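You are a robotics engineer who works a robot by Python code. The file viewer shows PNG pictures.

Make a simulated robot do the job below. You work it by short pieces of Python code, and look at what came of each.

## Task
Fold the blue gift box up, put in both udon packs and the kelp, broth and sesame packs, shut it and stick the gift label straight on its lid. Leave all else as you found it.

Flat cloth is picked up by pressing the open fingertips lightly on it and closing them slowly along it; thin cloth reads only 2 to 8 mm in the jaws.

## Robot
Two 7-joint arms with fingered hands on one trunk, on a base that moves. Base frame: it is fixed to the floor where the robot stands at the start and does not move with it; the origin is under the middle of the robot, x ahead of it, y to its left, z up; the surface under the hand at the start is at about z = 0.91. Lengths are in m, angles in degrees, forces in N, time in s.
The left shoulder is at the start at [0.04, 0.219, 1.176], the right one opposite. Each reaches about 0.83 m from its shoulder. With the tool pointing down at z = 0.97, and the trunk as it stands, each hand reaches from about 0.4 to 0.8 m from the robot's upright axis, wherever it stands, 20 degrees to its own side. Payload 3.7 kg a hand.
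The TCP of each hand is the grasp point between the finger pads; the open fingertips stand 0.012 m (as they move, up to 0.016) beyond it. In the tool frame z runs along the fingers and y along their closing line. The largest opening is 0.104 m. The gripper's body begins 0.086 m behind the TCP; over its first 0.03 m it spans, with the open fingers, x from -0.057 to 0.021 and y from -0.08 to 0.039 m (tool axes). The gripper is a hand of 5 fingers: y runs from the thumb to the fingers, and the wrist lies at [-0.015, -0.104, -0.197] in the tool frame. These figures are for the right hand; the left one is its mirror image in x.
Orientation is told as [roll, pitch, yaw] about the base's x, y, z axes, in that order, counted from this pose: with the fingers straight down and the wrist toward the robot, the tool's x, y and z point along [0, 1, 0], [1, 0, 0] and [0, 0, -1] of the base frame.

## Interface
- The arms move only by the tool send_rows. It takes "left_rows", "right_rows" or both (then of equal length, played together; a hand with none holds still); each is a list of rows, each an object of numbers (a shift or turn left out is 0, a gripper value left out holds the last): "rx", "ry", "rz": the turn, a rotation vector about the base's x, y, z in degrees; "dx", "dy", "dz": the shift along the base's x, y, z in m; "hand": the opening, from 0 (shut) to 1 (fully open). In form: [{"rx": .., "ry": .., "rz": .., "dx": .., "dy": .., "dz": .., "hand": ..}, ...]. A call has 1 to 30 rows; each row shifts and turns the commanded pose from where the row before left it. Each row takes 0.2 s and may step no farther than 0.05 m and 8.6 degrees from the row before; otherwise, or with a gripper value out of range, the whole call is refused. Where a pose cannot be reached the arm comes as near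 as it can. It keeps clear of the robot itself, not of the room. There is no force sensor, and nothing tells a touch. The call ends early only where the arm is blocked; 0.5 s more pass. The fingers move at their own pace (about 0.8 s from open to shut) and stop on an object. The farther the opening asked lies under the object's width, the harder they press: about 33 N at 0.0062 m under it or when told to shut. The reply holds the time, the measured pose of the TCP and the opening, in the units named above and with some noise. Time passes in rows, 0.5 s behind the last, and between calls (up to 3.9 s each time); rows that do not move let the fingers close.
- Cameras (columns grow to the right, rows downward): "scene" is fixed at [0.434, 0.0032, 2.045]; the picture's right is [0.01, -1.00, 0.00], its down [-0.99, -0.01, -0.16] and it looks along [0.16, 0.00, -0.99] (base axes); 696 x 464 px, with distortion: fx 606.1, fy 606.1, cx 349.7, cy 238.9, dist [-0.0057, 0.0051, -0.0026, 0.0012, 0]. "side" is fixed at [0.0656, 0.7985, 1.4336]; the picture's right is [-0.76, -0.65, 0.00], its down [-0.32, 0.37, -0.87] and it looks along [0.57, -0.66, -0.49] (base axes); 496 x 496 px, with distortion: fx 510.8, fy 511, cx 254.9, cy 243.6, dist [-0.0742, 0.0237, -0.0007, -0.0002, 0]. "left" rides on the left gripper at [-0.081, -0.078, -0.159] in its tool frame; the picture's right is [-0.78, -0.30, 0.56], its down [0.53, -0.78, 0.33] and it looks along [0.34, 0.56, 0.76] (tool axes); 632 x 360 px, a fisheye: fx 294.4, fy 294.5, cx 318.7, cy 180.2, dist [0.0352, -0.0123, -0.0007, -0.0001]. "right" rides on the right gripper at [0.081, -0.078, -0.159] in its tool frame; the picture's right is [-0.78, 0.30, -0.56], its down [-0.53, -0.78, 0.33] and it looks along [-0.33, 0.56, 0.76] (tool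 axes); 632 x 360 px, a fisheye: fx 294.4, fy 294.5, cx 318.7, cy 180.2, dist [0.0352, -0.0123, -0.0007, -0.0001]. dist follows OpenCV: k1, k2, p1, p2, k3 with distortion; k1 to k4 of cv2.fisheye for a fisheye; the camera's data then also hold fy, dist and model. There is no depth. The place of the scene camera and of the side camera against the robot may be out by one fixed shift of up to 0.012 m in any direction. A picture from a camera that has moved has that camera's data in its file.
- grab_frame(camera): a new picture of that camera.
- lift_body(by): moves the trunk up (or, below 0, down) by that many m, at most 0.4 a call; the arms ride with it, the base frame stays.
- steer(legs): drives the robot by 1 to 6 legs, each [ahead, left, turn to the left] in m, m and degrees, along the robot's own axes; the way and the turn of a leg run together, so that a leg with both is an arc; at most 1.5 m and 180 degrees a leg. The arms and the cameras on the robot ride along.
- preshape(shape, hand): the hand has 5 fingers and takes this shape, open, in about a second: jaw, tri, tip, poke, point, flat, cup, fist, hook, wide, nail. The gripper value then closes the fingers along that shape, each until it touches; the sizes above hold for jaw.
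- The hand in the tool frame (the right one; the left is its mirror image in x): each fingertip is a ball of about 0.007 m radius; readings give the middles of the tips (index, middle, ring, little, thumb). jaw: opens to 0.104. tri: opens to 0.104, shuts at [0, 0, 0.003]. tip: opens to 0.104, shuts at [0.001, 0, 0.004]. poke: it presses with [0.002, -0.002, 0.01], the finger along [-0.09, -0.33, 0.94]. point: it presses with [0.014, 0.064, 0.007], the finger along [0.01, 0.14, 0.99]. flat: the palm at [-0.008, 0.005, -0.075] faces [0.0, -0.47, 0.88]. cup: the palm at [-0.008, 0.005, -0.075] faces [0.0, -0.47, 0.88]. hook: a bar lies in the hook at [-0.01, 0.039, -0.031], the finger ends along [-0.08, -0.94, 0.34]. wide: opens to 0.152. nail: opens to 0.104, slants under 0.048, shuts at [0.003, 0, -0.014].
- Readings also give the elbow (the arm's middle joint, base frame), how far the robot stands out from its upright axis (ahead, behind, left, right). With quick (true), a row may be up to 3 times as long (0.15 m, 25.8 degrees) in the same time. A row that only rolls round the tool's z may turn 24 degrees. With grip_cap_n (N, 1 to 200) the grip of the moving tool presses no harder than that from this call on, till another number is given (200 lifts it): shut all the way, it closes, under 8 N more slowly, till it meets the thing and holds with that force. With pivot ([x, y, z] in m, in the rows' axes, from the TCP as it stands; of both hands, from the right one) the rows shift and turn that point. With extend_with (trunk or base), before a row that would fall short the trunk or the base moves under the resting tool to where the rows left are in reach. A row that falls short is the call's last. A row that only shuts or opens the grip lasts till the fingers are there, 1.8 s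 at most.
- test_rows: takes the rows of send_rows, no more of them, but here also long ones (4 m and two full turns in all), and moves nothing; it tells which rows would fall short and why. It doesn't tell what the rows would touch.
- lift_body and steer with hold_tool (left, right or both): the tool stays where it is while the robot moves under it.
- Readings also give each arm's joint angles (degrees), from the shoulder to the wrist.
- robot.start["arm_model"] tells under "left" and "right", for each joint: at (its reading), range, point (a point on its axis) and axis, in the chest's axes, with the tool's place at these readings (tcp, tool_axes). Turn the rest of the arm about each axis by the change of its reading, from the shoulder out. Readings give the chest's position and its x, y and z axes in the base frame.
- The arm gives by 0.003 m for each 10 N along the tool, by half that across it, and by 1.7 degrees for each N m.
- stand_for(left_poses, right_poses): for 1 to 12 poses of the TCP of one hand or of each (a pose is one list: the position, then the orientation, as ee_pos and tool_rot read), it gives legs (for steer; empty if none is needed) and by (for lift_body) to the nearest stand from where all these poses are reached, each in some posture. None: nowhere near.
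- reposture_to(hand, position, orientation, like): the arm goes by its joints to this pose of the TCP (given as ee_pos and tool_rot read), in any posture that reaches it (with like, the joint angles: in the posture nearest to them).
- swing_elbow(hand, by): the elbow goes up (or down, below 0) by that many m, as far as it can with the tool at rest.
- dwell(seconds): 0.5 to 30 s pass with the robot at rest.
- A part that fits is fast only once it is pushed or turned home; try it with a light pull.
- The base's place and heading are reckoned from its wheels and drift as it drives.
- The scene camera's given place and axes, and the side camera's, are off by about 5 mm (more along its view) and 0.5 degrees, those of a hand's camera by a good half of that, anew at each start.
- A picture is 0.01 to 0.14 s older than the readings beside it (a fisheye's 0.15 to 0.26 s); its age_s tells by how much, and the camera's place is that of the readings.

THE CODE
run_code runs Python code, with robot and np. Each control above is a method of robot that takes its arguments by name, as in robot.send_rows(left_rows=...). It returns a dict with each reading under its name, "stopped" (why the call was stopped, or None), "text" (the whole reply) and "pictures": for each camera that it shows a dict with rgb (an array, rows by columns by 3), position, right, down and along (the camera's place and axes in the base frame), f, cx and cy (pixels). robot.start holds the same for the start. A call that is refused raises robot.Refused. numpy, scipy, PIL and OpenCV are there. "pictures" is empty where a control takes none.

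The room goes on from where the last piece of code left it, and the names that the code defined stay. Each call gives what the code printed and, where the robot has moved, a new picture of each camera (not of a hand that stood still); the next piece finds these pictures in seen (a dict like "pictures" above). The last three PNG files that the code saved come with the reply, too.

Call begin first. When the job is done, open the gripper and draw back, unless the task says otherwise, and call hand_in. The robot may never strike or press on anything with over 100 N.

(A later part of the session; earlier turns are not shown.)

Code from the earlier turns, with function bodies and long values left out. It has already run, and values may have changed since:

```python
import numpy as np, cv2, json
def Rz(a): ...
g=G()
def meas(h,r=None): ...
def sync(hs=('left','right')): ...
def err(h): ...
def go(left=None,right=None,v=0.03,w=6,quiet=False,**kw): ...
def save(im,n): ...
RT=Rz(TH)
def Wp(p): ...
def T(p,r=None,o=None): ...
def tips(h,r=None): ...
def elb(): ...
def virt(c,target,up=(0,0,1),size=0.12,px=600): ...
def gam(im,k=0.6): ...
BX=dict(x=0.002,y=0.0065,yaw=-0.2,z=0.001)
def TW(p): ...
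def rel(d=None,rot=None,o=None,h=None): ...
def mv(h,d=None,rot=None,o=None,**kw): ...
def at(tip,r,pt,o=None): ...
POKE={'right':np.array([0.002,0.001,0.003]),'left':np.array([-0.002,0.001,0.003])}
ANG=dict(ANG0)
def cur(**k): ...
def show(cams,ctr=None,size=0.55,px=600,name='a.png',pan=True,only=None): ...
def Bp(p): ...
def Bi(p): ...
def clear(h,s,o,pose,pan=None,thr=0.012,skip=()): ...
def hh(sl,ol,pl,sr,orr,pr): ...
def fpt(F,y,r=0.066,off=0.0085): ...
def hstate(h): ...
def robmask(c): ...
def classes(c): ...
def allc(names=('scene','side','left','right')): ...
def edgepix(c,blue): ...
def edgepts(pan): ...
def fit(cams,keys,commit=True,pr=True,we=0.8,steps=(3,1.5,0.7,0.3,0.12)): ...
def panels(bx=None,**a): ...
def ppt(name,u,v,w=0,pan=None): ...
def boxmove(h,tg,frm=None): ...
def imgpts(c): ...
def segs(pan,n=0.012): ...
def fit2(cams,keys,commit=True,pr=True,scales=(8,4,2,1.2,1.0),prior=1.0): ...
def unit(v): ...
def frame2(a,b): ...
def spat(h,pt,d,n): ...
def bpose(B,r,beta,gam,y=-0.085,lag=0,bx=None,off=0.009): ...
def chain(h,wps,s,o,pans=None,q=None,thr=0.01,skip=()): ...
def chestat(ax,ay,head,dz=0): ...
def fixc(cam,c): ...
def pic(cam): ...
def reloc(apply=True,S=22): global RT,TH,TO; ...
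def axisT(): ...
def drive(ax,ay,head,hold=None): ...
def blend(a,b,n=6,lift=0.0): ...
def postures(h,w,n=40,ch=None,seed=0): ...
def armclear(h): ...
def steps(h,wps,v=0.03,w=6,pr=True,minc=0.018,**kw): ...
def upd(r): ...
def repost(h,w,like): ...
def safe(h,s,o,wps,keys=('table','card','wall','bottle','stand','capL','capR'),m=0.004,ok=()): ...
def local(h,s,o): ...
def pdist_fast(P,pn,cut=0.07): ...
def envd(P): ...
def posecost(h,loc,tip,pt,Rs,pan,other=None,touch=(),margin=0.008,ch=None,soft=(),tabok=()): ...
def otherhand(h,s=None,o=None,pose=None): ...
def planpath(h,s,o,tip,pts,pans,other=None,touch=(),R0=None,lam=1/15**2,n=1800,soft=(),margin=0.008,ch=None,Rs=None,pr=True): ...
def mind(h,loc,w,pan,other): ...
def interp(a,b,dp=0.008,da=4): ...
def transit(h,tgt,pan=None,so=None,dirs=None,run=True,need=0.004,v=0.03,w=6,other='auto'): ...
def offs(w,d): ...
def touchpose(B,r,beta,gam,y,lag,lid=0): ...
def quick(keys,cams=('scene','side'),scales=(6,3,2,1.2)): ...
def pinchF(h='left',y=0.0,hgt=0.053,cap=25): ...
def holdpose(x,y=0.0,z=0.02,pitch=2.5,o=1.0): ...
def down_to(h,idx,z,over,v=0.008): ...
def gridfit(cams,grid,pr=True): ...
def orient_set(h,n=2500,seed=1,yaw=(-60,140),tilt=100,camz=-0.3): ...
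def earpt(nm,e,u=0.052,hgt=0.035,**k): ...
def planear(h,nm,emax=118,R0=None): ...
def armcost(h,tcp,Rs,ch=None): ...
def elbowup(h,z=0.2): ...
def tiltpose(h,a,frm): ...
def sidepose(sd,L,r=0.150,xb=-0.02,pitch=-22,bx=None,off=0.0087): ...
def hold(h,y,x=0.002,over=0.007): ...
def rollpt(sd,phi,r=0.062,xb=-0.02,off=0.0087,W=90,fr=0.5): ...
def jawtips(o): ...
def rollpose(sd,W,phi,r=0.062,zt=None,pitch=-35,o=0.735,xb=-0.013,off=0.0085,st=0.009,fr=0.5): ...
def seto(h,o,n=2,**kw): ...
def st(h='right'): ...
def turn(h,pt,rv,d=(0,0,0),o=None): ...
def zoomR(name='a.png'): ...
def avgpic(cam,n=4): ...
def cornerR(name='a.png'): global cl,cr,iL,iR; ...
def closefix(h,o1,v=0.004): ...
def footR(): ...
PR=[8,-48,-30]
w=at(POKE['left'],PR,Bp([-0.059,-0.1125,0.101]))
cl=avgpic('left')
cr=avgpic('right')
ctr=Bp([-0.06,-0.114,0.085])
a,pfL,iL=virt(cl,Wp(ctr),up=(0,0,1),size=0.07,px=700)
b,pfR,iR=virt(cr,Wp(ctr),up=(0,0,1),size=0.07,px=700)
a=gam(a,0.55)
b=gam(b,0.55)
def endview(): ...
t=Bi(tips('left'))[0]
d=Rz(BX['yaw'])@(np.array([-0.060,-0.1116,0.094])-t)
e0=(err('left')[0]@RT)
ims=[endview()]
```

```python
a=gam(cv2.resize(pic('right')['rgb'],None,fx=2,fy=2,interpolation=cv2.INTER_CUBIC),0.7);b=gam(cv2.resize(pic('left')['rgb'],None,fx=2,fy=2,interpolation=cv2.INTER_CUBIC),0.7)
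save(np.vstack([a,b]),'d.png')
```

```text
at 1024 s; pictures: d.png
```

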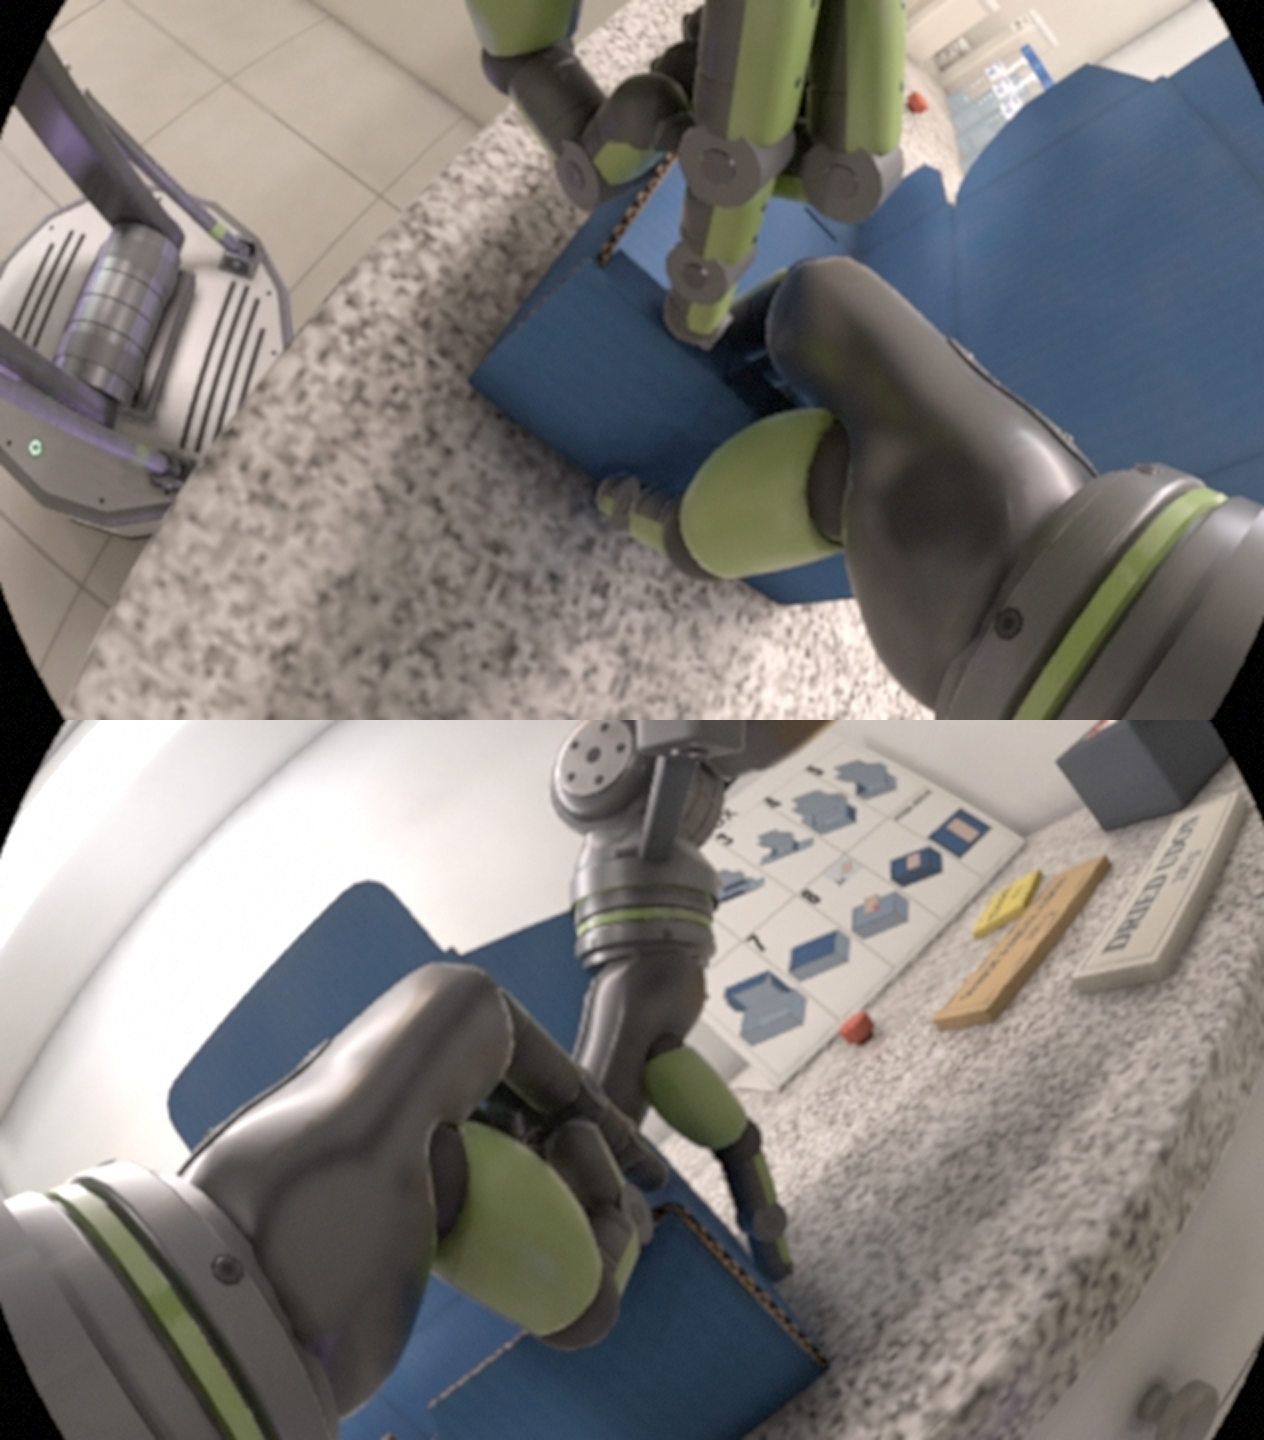

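```python
mv('left',[0,0,0.007],v=0.004,quiet=True)
for i in range(2):
    t=Bi(tips('left'))[0];d=Rz(BX['yaw'])@(np.array([-0.057,-0.1110,0.0935])-t)
    mv('left',d,v=0.004,quiet=True);print(Bi(tips('left'))[0].round(4),g.last['left_fingertips'][0],(err('left')[0]@RT).round(1))
ims=[endview()]
for i in range(9):
    mv('left',[0,0,-0.002],quiet=True);e=(err('left')[0]@RT)
    print(Bi(tips('left'))[0].round(4),g.last['left_fingertips'][0],e.round(1),(err('right')[0]@RT).round(1))
    if e[2]>2.5 and len(ims)==1: ims.append(endview())
    if e[2]>6.5 or Bi(tips('left'))[0][2]<0.083 or g.last['left_fingertips'][0][1]>0.008: break
ims.append(endview());save(np.hstack(ims),'a.png')
```

```text
[-0.0526 -0.1096  0.094 ] [-0.0013, -0.0014, 0.0038] [ 3.6  0.2 -0.6]
[-0.0592 -0.1145  0.0943] [-0.0033, 0.0002, 0.0028] [ 1.8 -1.1 -1.5]
[-0.0593 -0.114   0.0929] [-0.0033, 0.0002, 0.0028] [ 1.8 -0.6 -0.9] [-1.4  1.4  0.5]
[-0.0596 -0.1133  0.0896] [-0.0033, 0.0002, 0.0028] [ 1.5  0.1 -2.2] [-1.4  1.4  0.5]
[-0.0591 -0.1119  0.0887] [-0.001, 0.0009, 0.0029] [ 0.6 -0.4 -1.7] [-1.4  1.4  0.5]
[-0.0591 -0.1117  0.0888] [-0.001, 0.0009, 0.0029] [ 0.6 -0.2  0.3] [-1.7  1.3  0.4]
[-0.0576 -0.1146  0.0878] [-0.0027, 0.0018, 0.0044] [ 1.1 -0.9  1.8] [-1.7  1.3  0.5]
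[-0.0575 -0.1149  0.0873] [-0.0027, 0.0018, 0.0044] [ 1.2 -1.2  3.3] [-1.  -0.7 -0.8]
[-0.0582 -0.1151  0.0872] [-0.002, 0.0028, 0.0044] [-0.4 -1.7  4.4] [-1.  -0.7 -0.9]
[-0.0583 -0.1139  0.0867] [-0.0015, 0.0007, 0.0034] [ 1.2 -1.9  6.7] [-1.  -0.7 -0.9]
at 1031 s; pictures: scene, left, side, a.png
```

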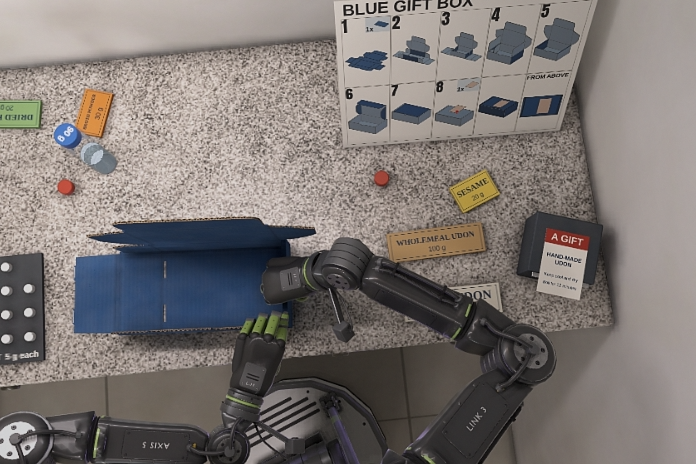

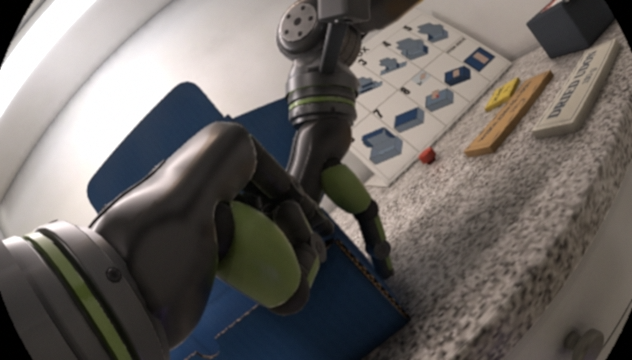

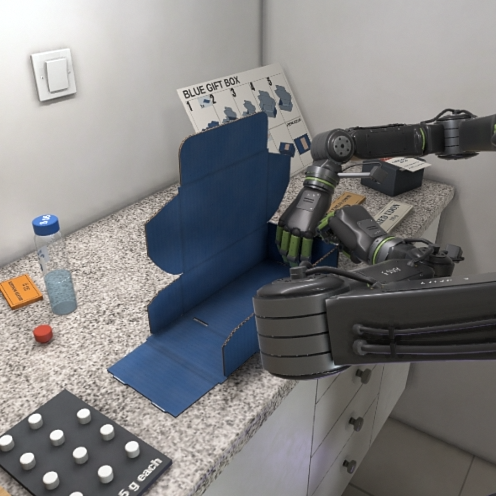

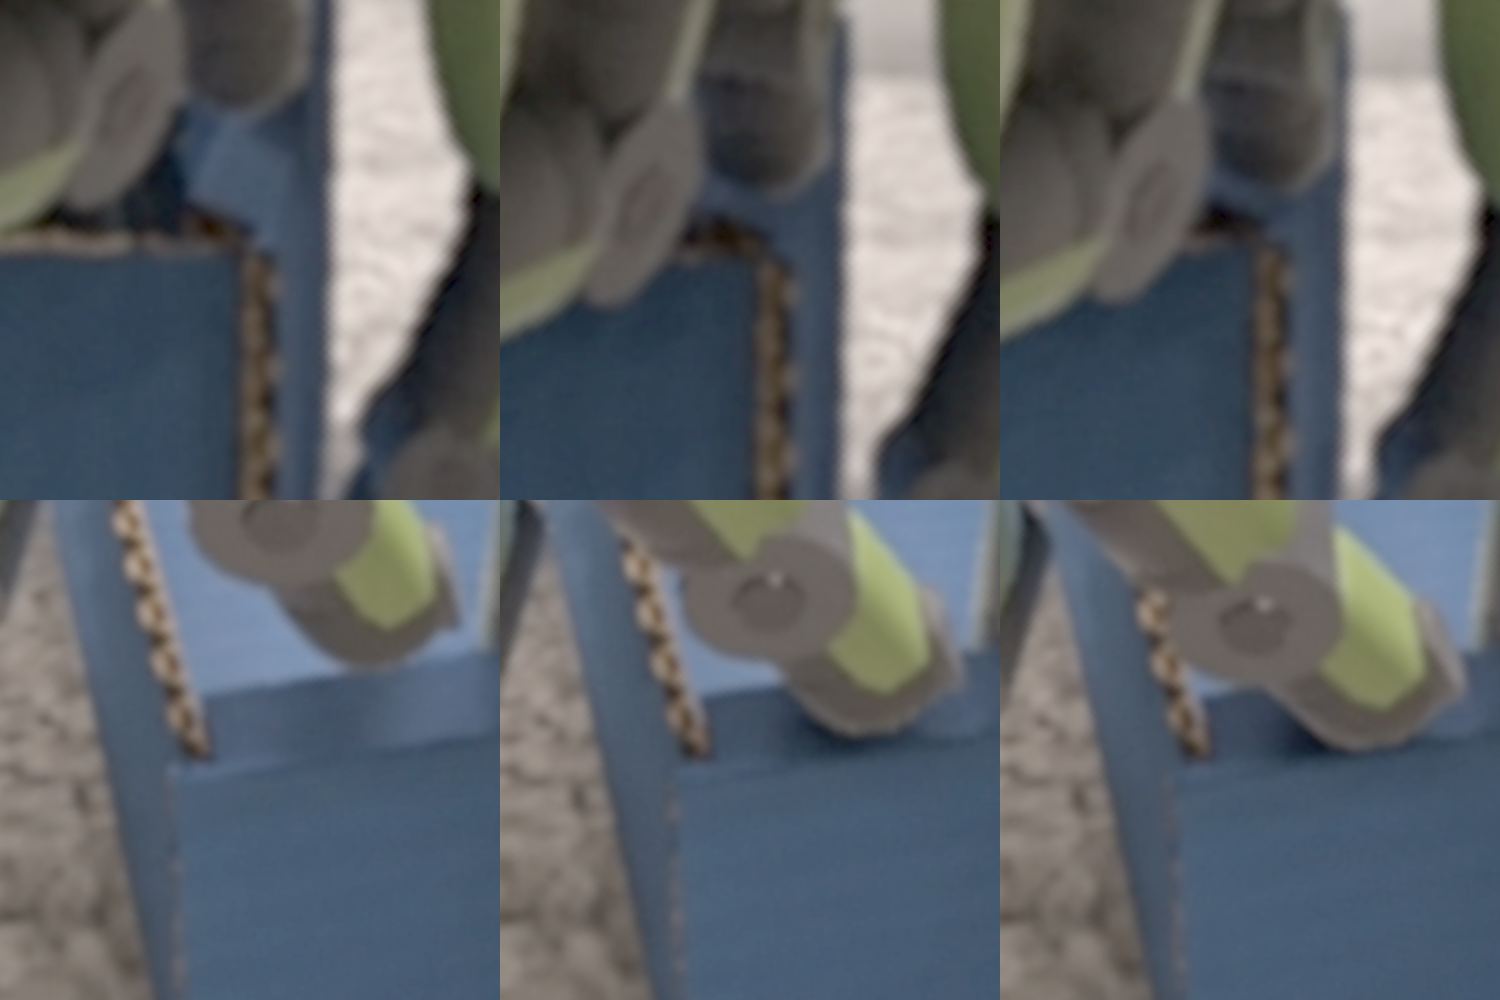

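```python
def backend():
    c=avgpic('side',3);return gam(virt(c,Wp(Bp([0.05,-0.112,0.04])),up=(0,0,1),size=0.11,px=500)[0],0.45)
ims=[np.vstack([endview(),backend()])]
seto('right',0.0,n=3,grip_cap_n=2);st();print(Bi(tips('left'))[0].round(4),(err('left')[0]@RT).round(1))
ims.append(np.vstack([endview(),backend()]))
seto('right',0.3,n=4);st();print(Bi(tips('left'))[0].round(4),(err('left')[0]@RT).round(1))
ims.append(np.vstack([endview(),backend()]))
save(np.hstack(ims),'a.png')
```

```text
[[-0.021, -0.1055, 0.0137], [-0.0045, -0.106, 0.0133], [0.0116, -0.106, 0.0164], [-0.0134, -0.1273, 0.0144]] 0.0065 [-0.9 -0.7 -0.9] [ 0.   0.1 -0. ]
[-0.0572 -0.1134  0.0862] [ 2.4 -1.4  6.2]
[[-0.023, -0.0941, 0.0149], [-0.0058, -0.0924, 0.0144], [0.0112, -0.092, 0.0172], [-0.0129, -0.1408, 0.0135]] 0.0304 [-0.8 -0.8 -0.6] [ 0.   0.1 -0. ]
[-0.0567 -0.1156  0.0865] [ 0.7 -1.3  4.3]
at 1035 s; pictures: scene, right, side, a.png
```

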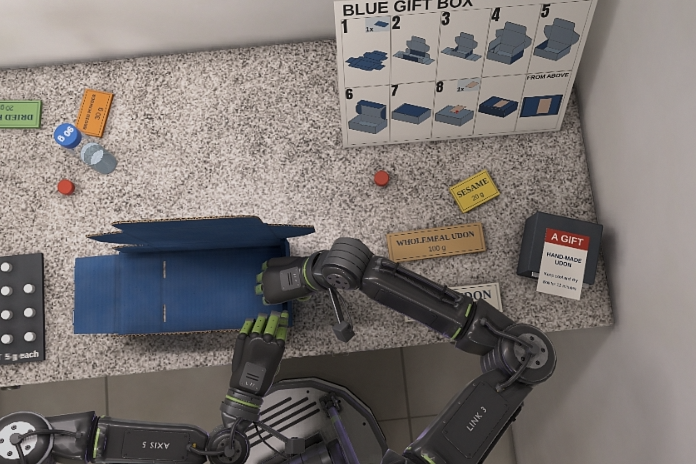

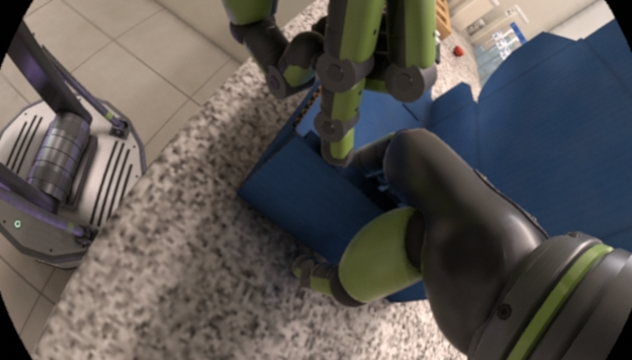

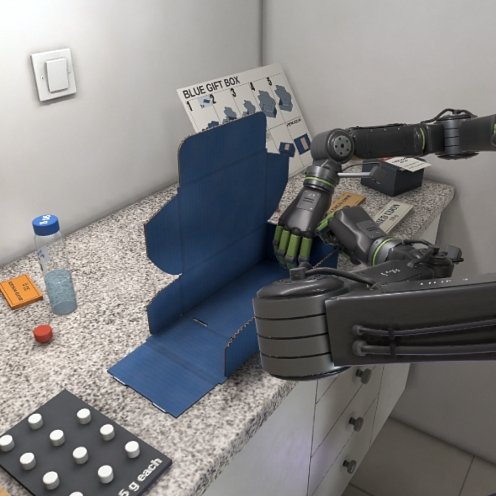

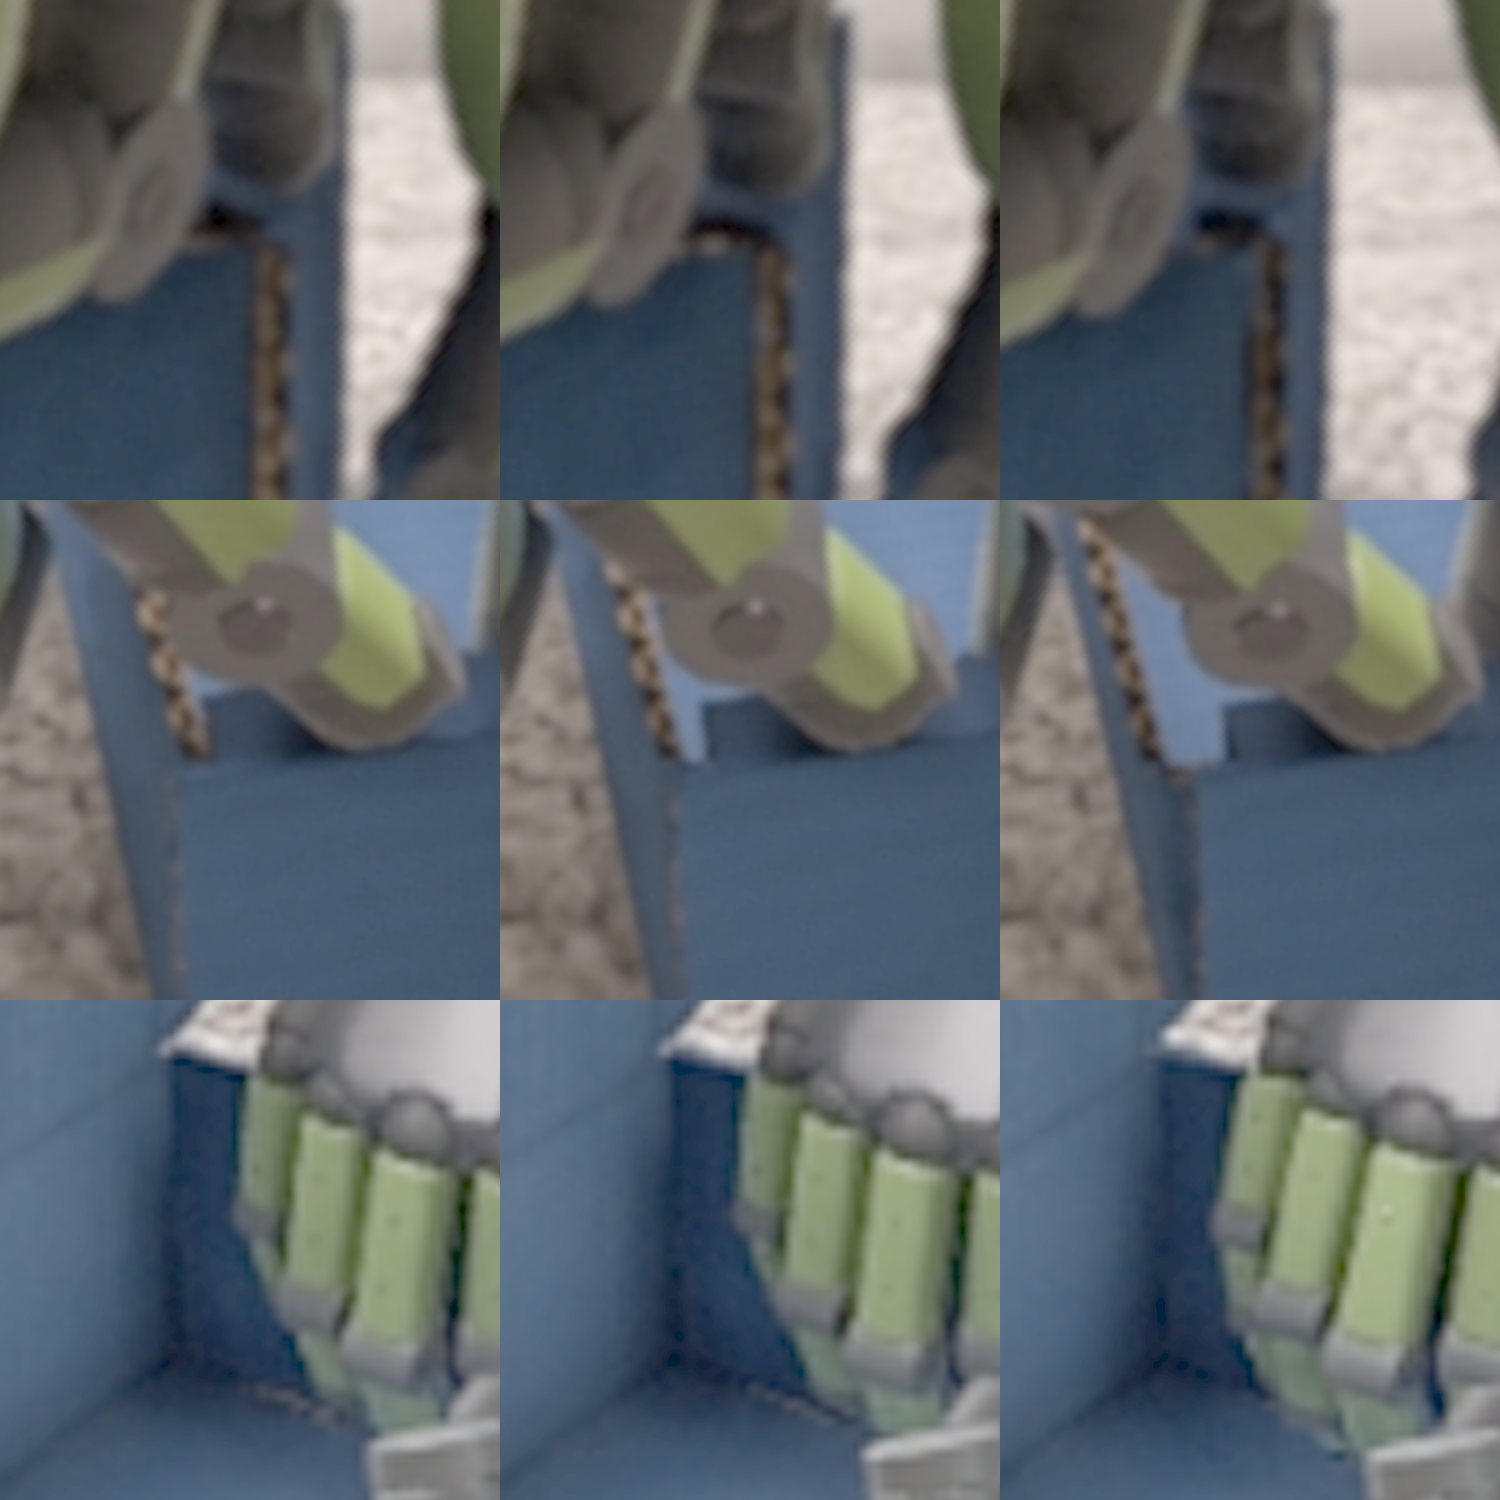

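```python
mv('left',[0,0.0015,-0.002],quiet=True);print(Bi(tips('left'))[0].round(4),(err('left')[0]@RT).round(1))
upd(robot.dwell(seconds=4))
ims=[np.vstack([endview(),backend()])]
mv('left',[0,0,0.018],v=0.003,quiet=True);print(Bi(tips('left'))[0].round(4),(err('left')[0]@RT).round(1))
ims.append(np.vstack([endview(),backend()]))
seto('right',0.55,n=4);st()
ims.append(np.vstack([endview(),backend()]))
save(np.hstack(ims),'a.png')
```

```text
[-0.0546 -0.114   0.0865] [ 1.3 -2.7  6.2]
[-0.0625 -0.1123  0.0922] [ 1.3 -1.7 -0.7]
[[-0.0231, -0.0809, 0.0152], [-0.0061, -0.0799, 0.0142], [0.0108, -0.0795, 0.0176], [-0.0107, -0.153, 0.013]] 0.0572 [-0.5 -0.7 -0.7] [ 0.   0.1 -0. ]
at 1042 s; pictures: scene, right, left, side, a.png
```

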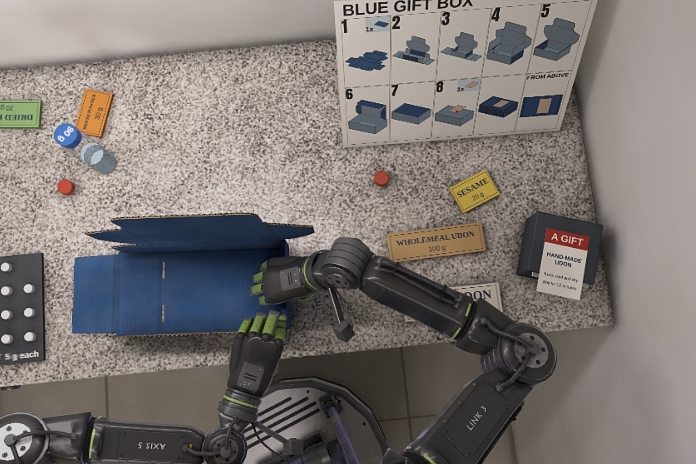

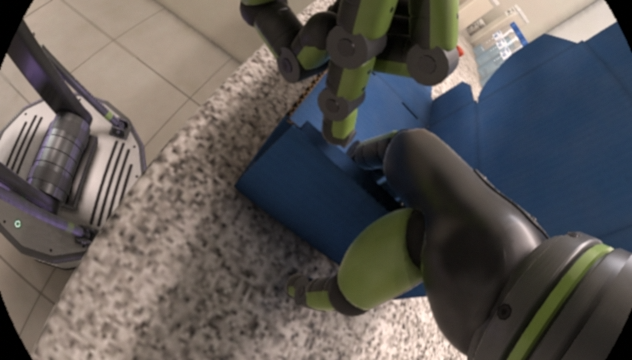

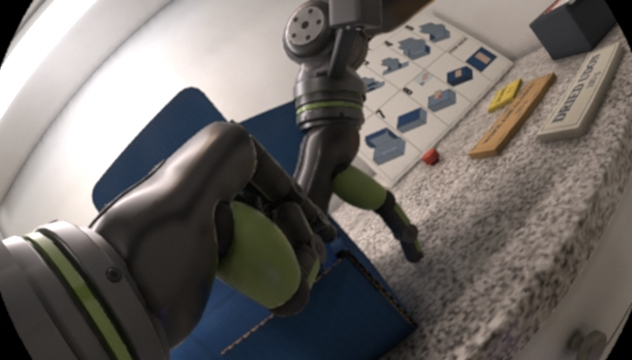

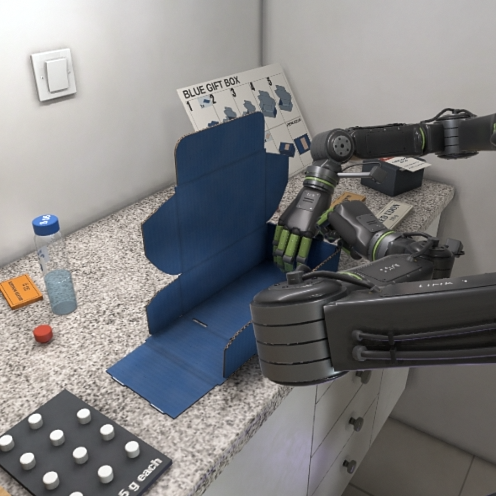

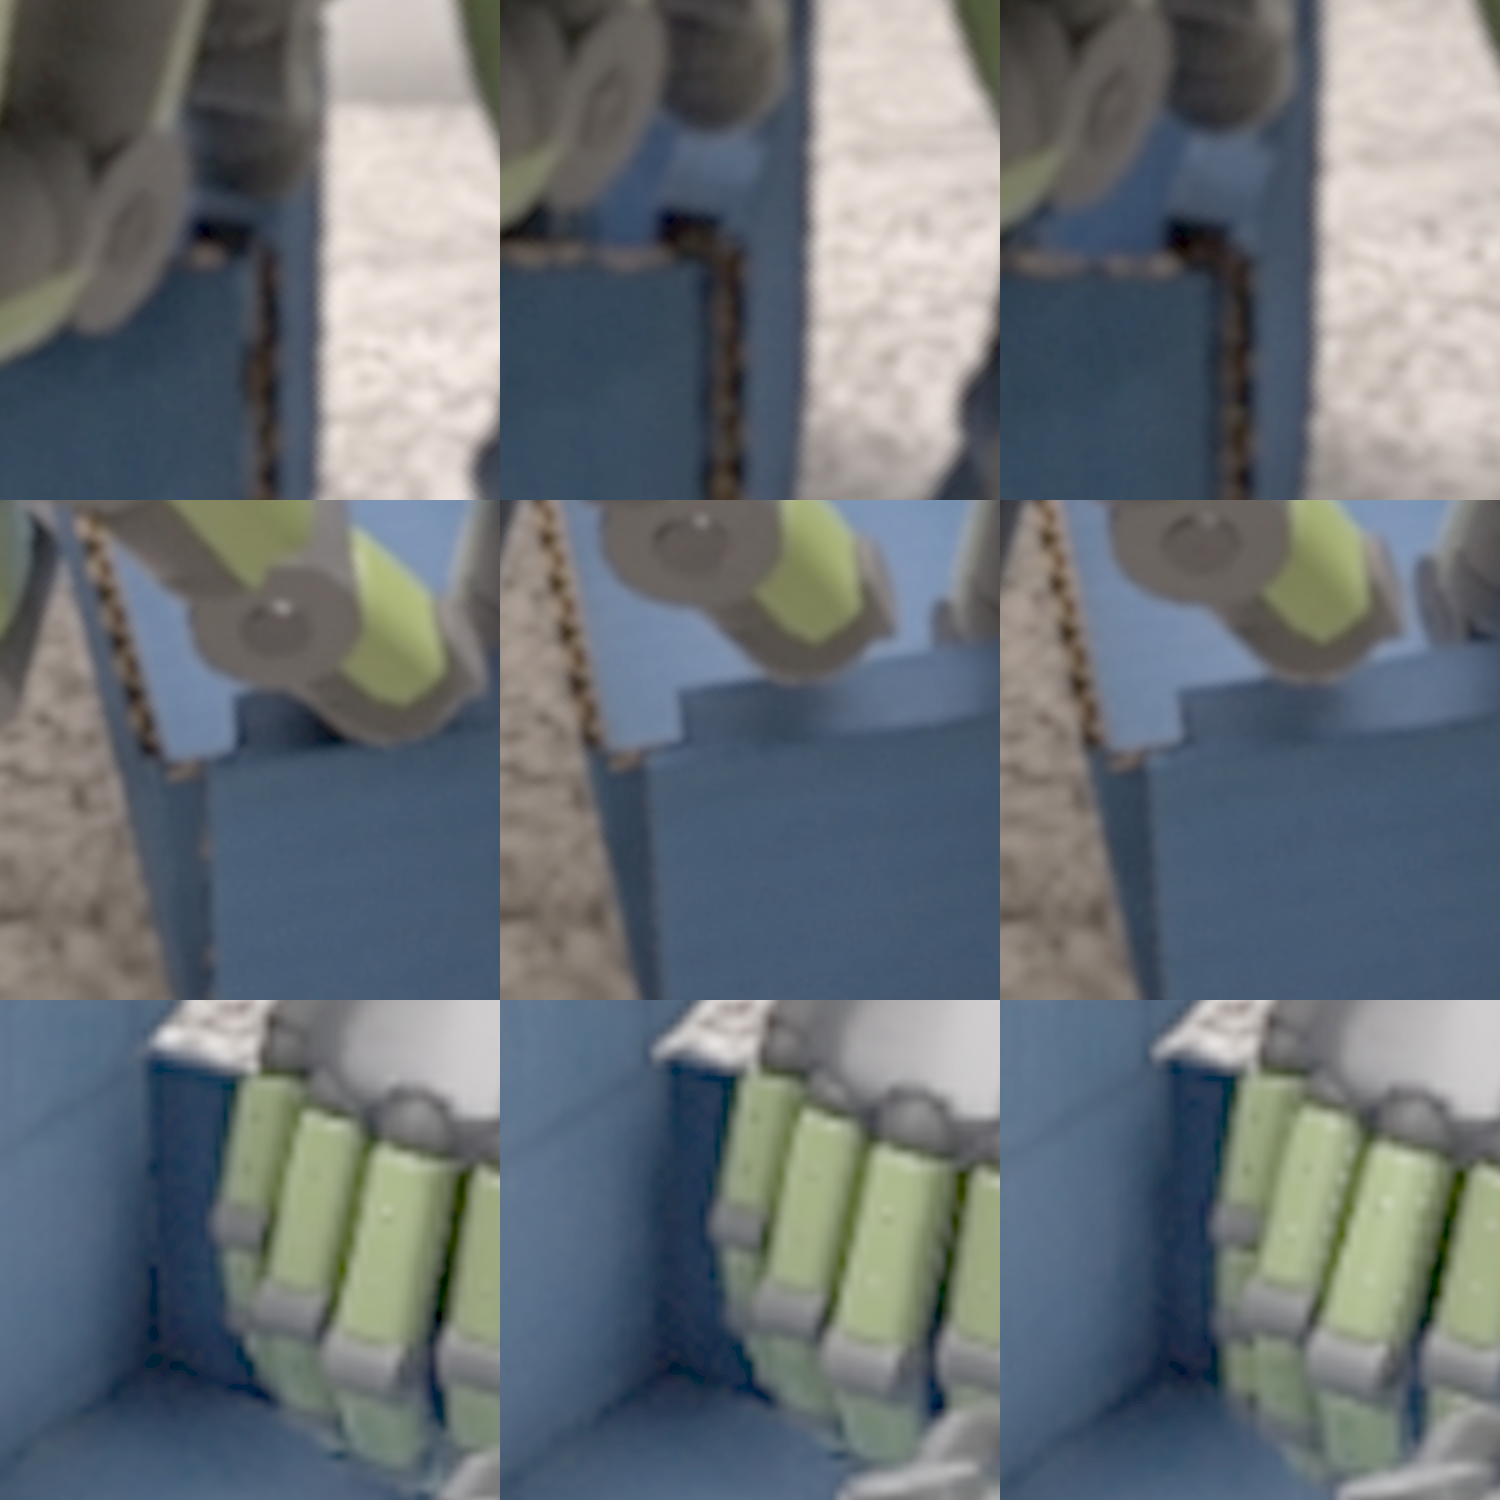

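```python
go(left=rel([-0.02,0.03,0.05],h='left'),v=0.02,quiet=True)
go(right=rel([0,0,0.10],h='right'),v=0.02,quiet=True)
go(left=rel([0.0,0.14,0.07],h='left'),v=0.03,quiet=True)
ANG.update(R=90,Rs=88,Ri=92,F=88,B=91)
cs=allc(('scene','side','right'));fit2(cs,['x','y','yaw','B','lid','F','R','tuck'],scales=(6,3,2,1.2))
c1=avgpic('side');c0=avgpic('scene');c2=avgpic('left')
ims=[gam(virt(c1,Wp(Bp([0.0,-0.11,0.04])),up=(0,0,1),size=0.2,px=600)[0],0.5),gam(virt(c0,Wp(Bp([0.0,-0.11,0.04])),up=RT@[1,0,0],size=0.22,px=600)[0],0.5)]
save(np.hstack(ims),'a.png');print(armclear('left'),armclear('right'),g.last['left_joint angles'])
```

```text
fit {'x': -0.0769, 'y': 0.0139, 'yaw': -4.0, 'B': 89.2, 'lid': 1.4, 'F': 89.6, 'R': 86.7, 'tuck': 1.4} inl [0.67, 0.86, 0.57]
(np.float64(0.255), np.float64(0.829)) (np.float64(0.166), np.float64(0.193)) [93.3, 38.4, -105.2, 142.2, -9.6, -58.9, 93.7]
at 1047 s; pictures: scene, right, left, side, a.png
```

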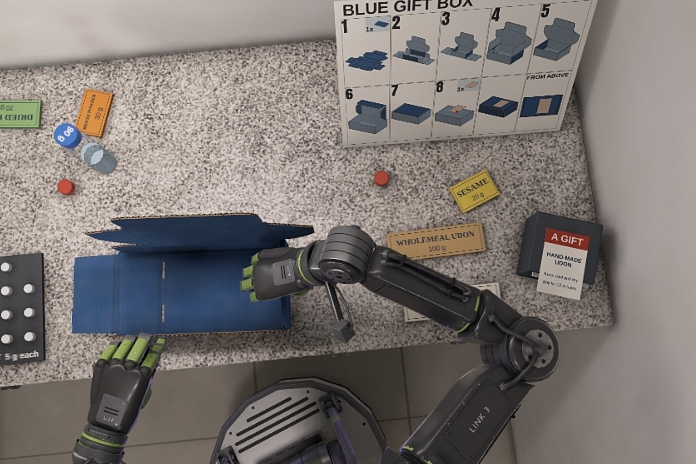

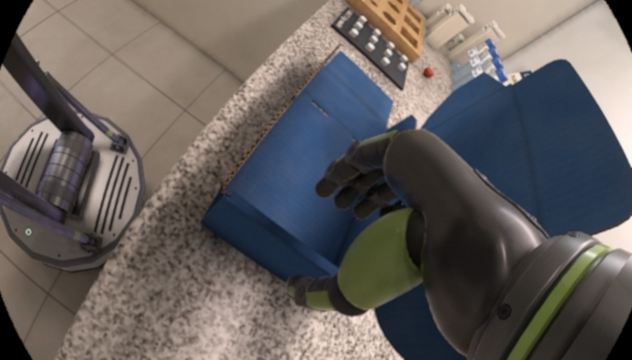

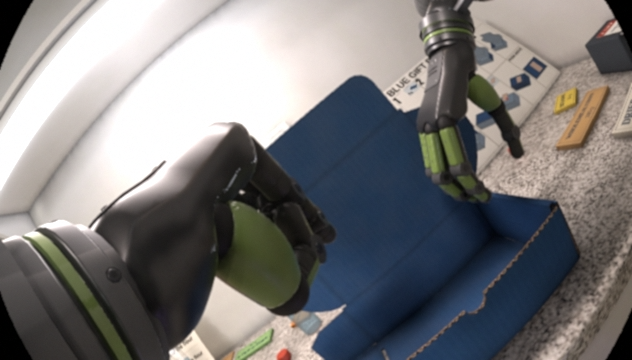

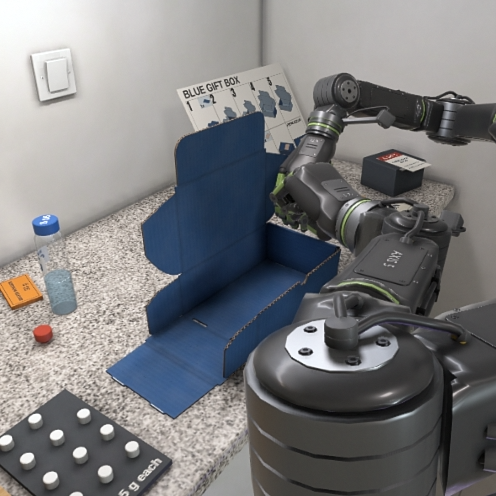

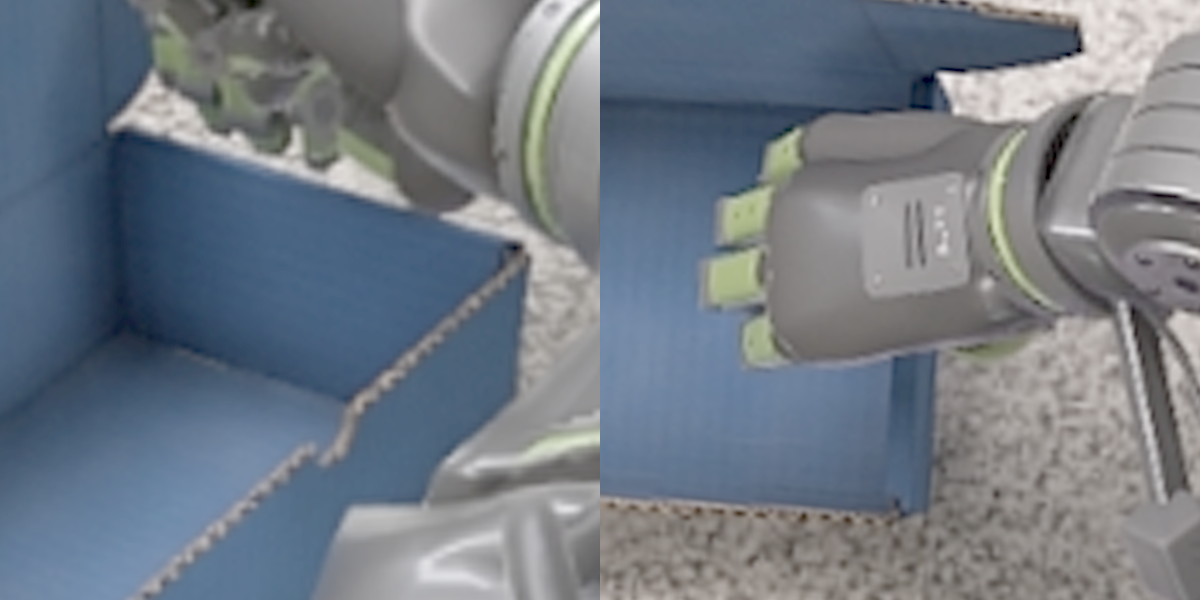

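```python
transit('left',T([-0.12,0.24,0.20],[0,-15,-40]),so=('poke',1),need=0.015)
seto('right',1.0,n=1,grip_cap_n=200)
transit('right',T([-0.14,-0.04,0.17],[0,0,10]),so=('jaw',1),need=0.012)
print(axisT(),elb(),g.last['stands out'])
```

```text
transit left (0, 0, 0) (0, 0, 0) arm [0.31  0.835] [ 137.   36. -147.  106.   -1.   18.  114.]
transit right (0, 0, 0) (0, 0, 0) arm [0.216 0.311] [  81.   46.  -65.  141.   61. -112.   93.]
(array([-0.544 , -0.0315]), np.float64(21.34994287055019)) {'left': array([-0.4799,  0.427 ,  0.4973]), 'right': array([-0.1354, -0.3396,  0.2848])} [0.551, 0.298, 0.476, 0.508]
at 1065 s; pictures: scene, right, left, side
```

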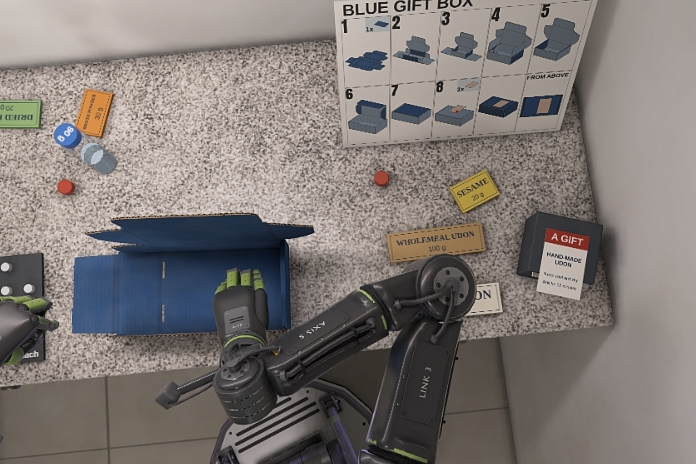

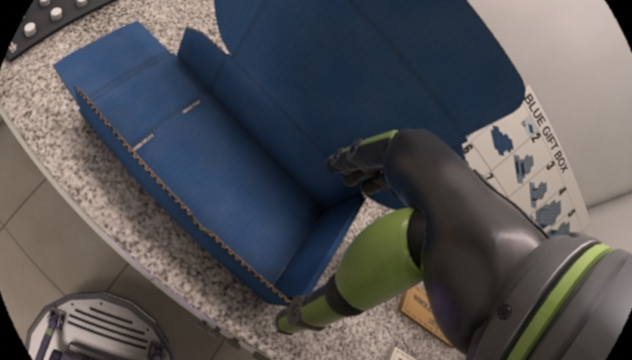

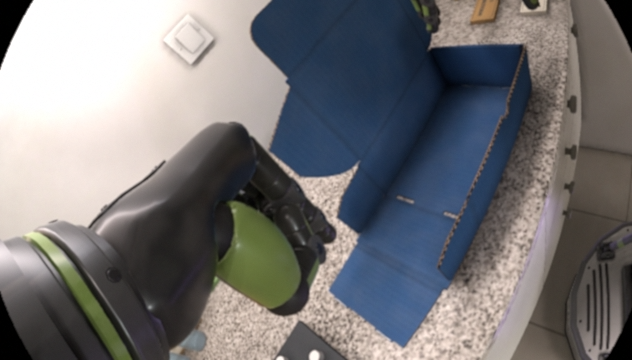

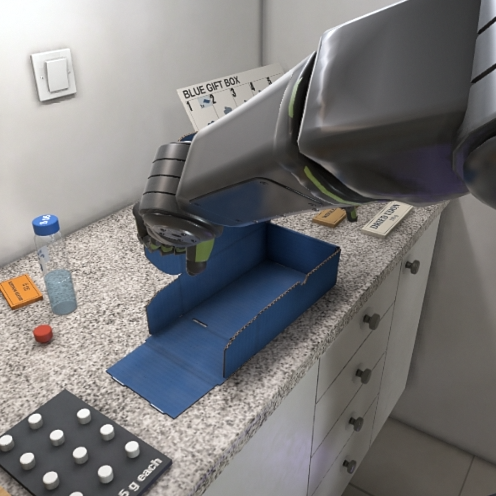

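```python
upd(robot.swing_elbow(hand='left',by=-0.17));sync(['left']);print(elb(),g.last['left_joint angles'])
drive(-0.55,0.065,-2,hold='both')
print(g.last['left_joint angles'],g.last['right_joint angles'],g.last['stopped'])
drive(-0.55,0.065,-20,hold='both')
print(g.last['left_joint angles'],g.last['right_joint angles'],g.last['stopped'])
reloc()
cs=allc(('scene','side','right','left'));fit2(cs,['x','y','yaw','B','lid','F','tuck','DL','DR','BL','FL'],scales=(6,3,2,1.2))
show(cs)
```

```text
{'left': array([-0.4817,  0.4915,  0.3197]), 'right': array([-0.1361, -0.3335,  0.2839])} [91.2, 52.5, -82.0, 106.6, -79.4, 46.8, 170.8]
axis (array([-0.5453,  0.0014]), np.float64(21.34994287055019)) {'left': array([-0.4759,  0.5051,  0.394 ]), 'right': array([-0.1561, -0.3439,  0.2861])}
[112.0, 47.9, -109.0, 108.8, -71.5, 31.3, 173.2] [78.7, 53.7, -63.3, 144.0, 61.7, -109.3, 89.6] None
axis (array([-0.5486,  0.0006]), np.float64(21.049942870550193)) {'left': array([-0.4735,  0.5085,  0.4046]), 'right': array([-0.1591, -0.3443,  0.2883])}
[114.3, 46.8, -112.3, 109.0, -70.2, 29.1, 173.2] [78.3, 54.7, -63.2, 144.2, 61.5, -108.7, 89.0] None
reloc n 183 inl 28 shift mm [ 3.009  -0.2959] deg -0.26408202634795297 spread [0.1435 0.3087]
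fit {'x': -0.0764, 'y': 0.0135, 'yaw': -3.7, 'B': 89.7, 'lid': 1.0, 'F': 86.6, 'tuck': 1.1, 'DL': 2.8, 'DR': 4.0, 'BL': 2.2, 'FL': -0.0} inl [0.68, 0.9, 0.52, 0.81]
at 1080 s; pictures: scene, side, a.png
```

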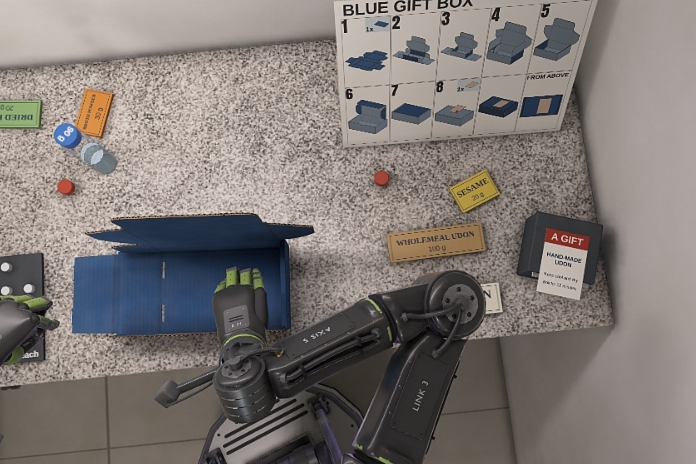

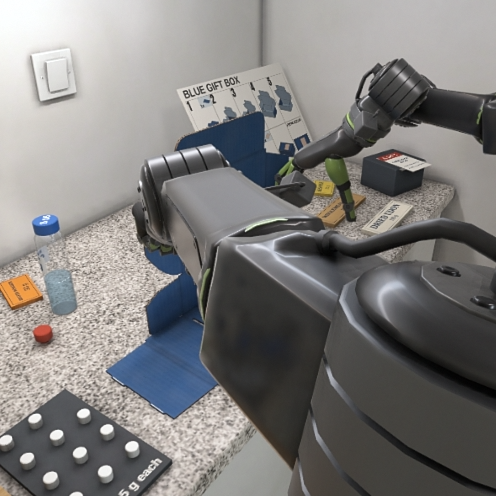

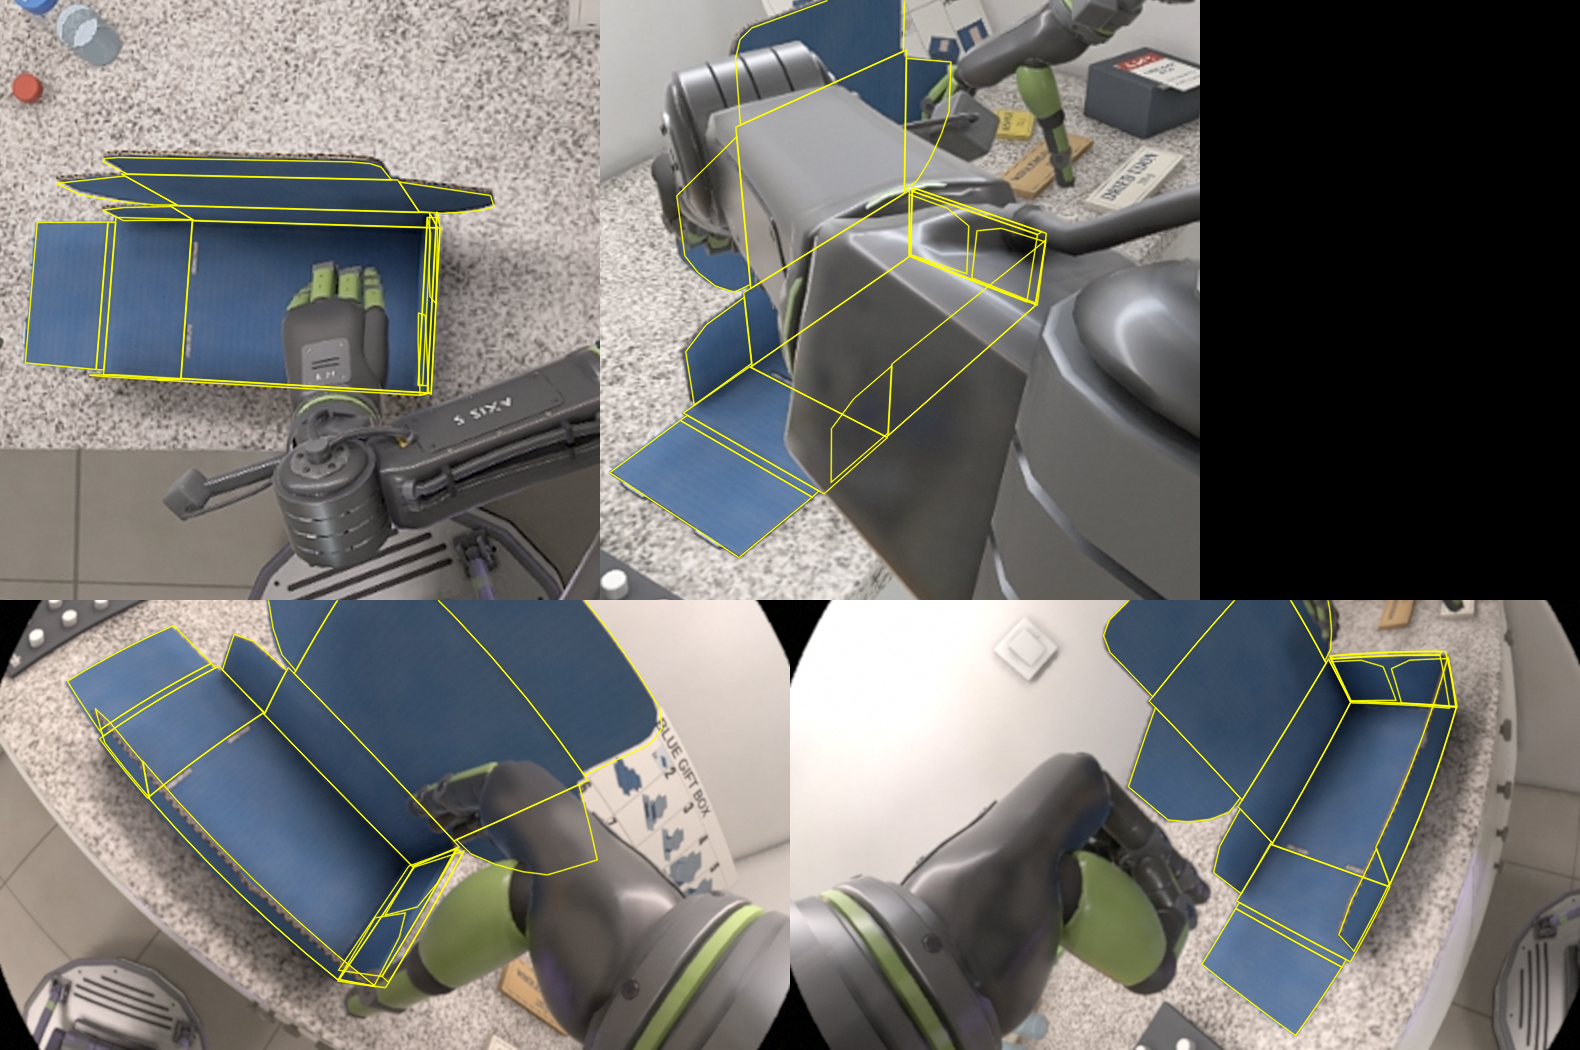

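```python
go(left=rel([-0.05,0.03,0.10],h='left'),quiet=True)
w=T([-0.19,0.30,0.28],[0,-10,-20])
ps=postures('left',w,n=30)
for q,e,m in ps: 
    if m>12: print(q.round(0),e.round(2),round(m))
```

```text
[ 65.  38. -25. 119.  73. -98.  18.] [-0.44  0.49  0.23] 17
[ 65.  38. -25. 119.  73. -98.  18.] [-0.44  0.49  0.23] 17
[ 65.  39. -25. 119.  74. -97.  19.] [-0.45  0.49  0.23] 18
[ 65.  39. -26. 119.  74. -97.  19.] [-0.45  0.49  0.23] 18
[ 66.  40. -27. 119.  75. -96.  19.] [-0.45  0.49  0.23] 19
[ 66.  40. -27. 119.  75. -95.  19.] [-0.45  0.49  0.23] 20
[ 73.  48. -38. 119.  80. -86.  21.] [-0.48  0.51  0.27] 25
[ 74.  49. -40. 119.  80. -85.  21.] [-0.48  0.52  0.27] 25
[ 75.  50. -42. 119.  81. -83.  22.] [-0.49  0.52  0.28] 25
[ 79.  52. -47. 119.  83. -80.  22.] [-0.5   0.52  0.29] 25
[ 80.  53. -48. 119.  83. -79.  22.] [-0.5   0.52  0.3 ] 25
[ 81.  53. -50. 119.  84. -78.  22.] [-0.5   0.53  0.3 ] 25
[ 85.  55. -55. 119.  85. -75.  23.] [-0.51  0.53  0.31] 25
[ 86.  56. -56. 119.  85. -74.  23.] [-0.51  0.53  0.32] 25
[ 88.  56. -59. 119.  86. -73.  23.] [-0.51  0.53  0.32] 25
[ 90.  57. -61. 119.  87. -72.  23.] [-0.52  0.53  0.33] 25
[ 96.  58. -68. 119.  89. -68.  23.] [-0.52  0.53  0.34] 25
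[103.  60. -77. 119.  91. -64.  23.] [-0.53  0.53  0.36] 25
[106.  60. -81. 119.  92. -62.  23.] [-0.54  0.53  0.37] 25
[116.  60. -93. 119.  94. -57.  23.] [-0.55  0.53  0.39] 25
[117.  60. -94. 119.  95. -56.  23.] [-0.55  0.53  0.4 ] 25
[ 128.   59. -107.  119.   98.  -50.   22.] [-0.56  0.52  0.42] 25
at 1084 s; pictures: scene, left, side
```

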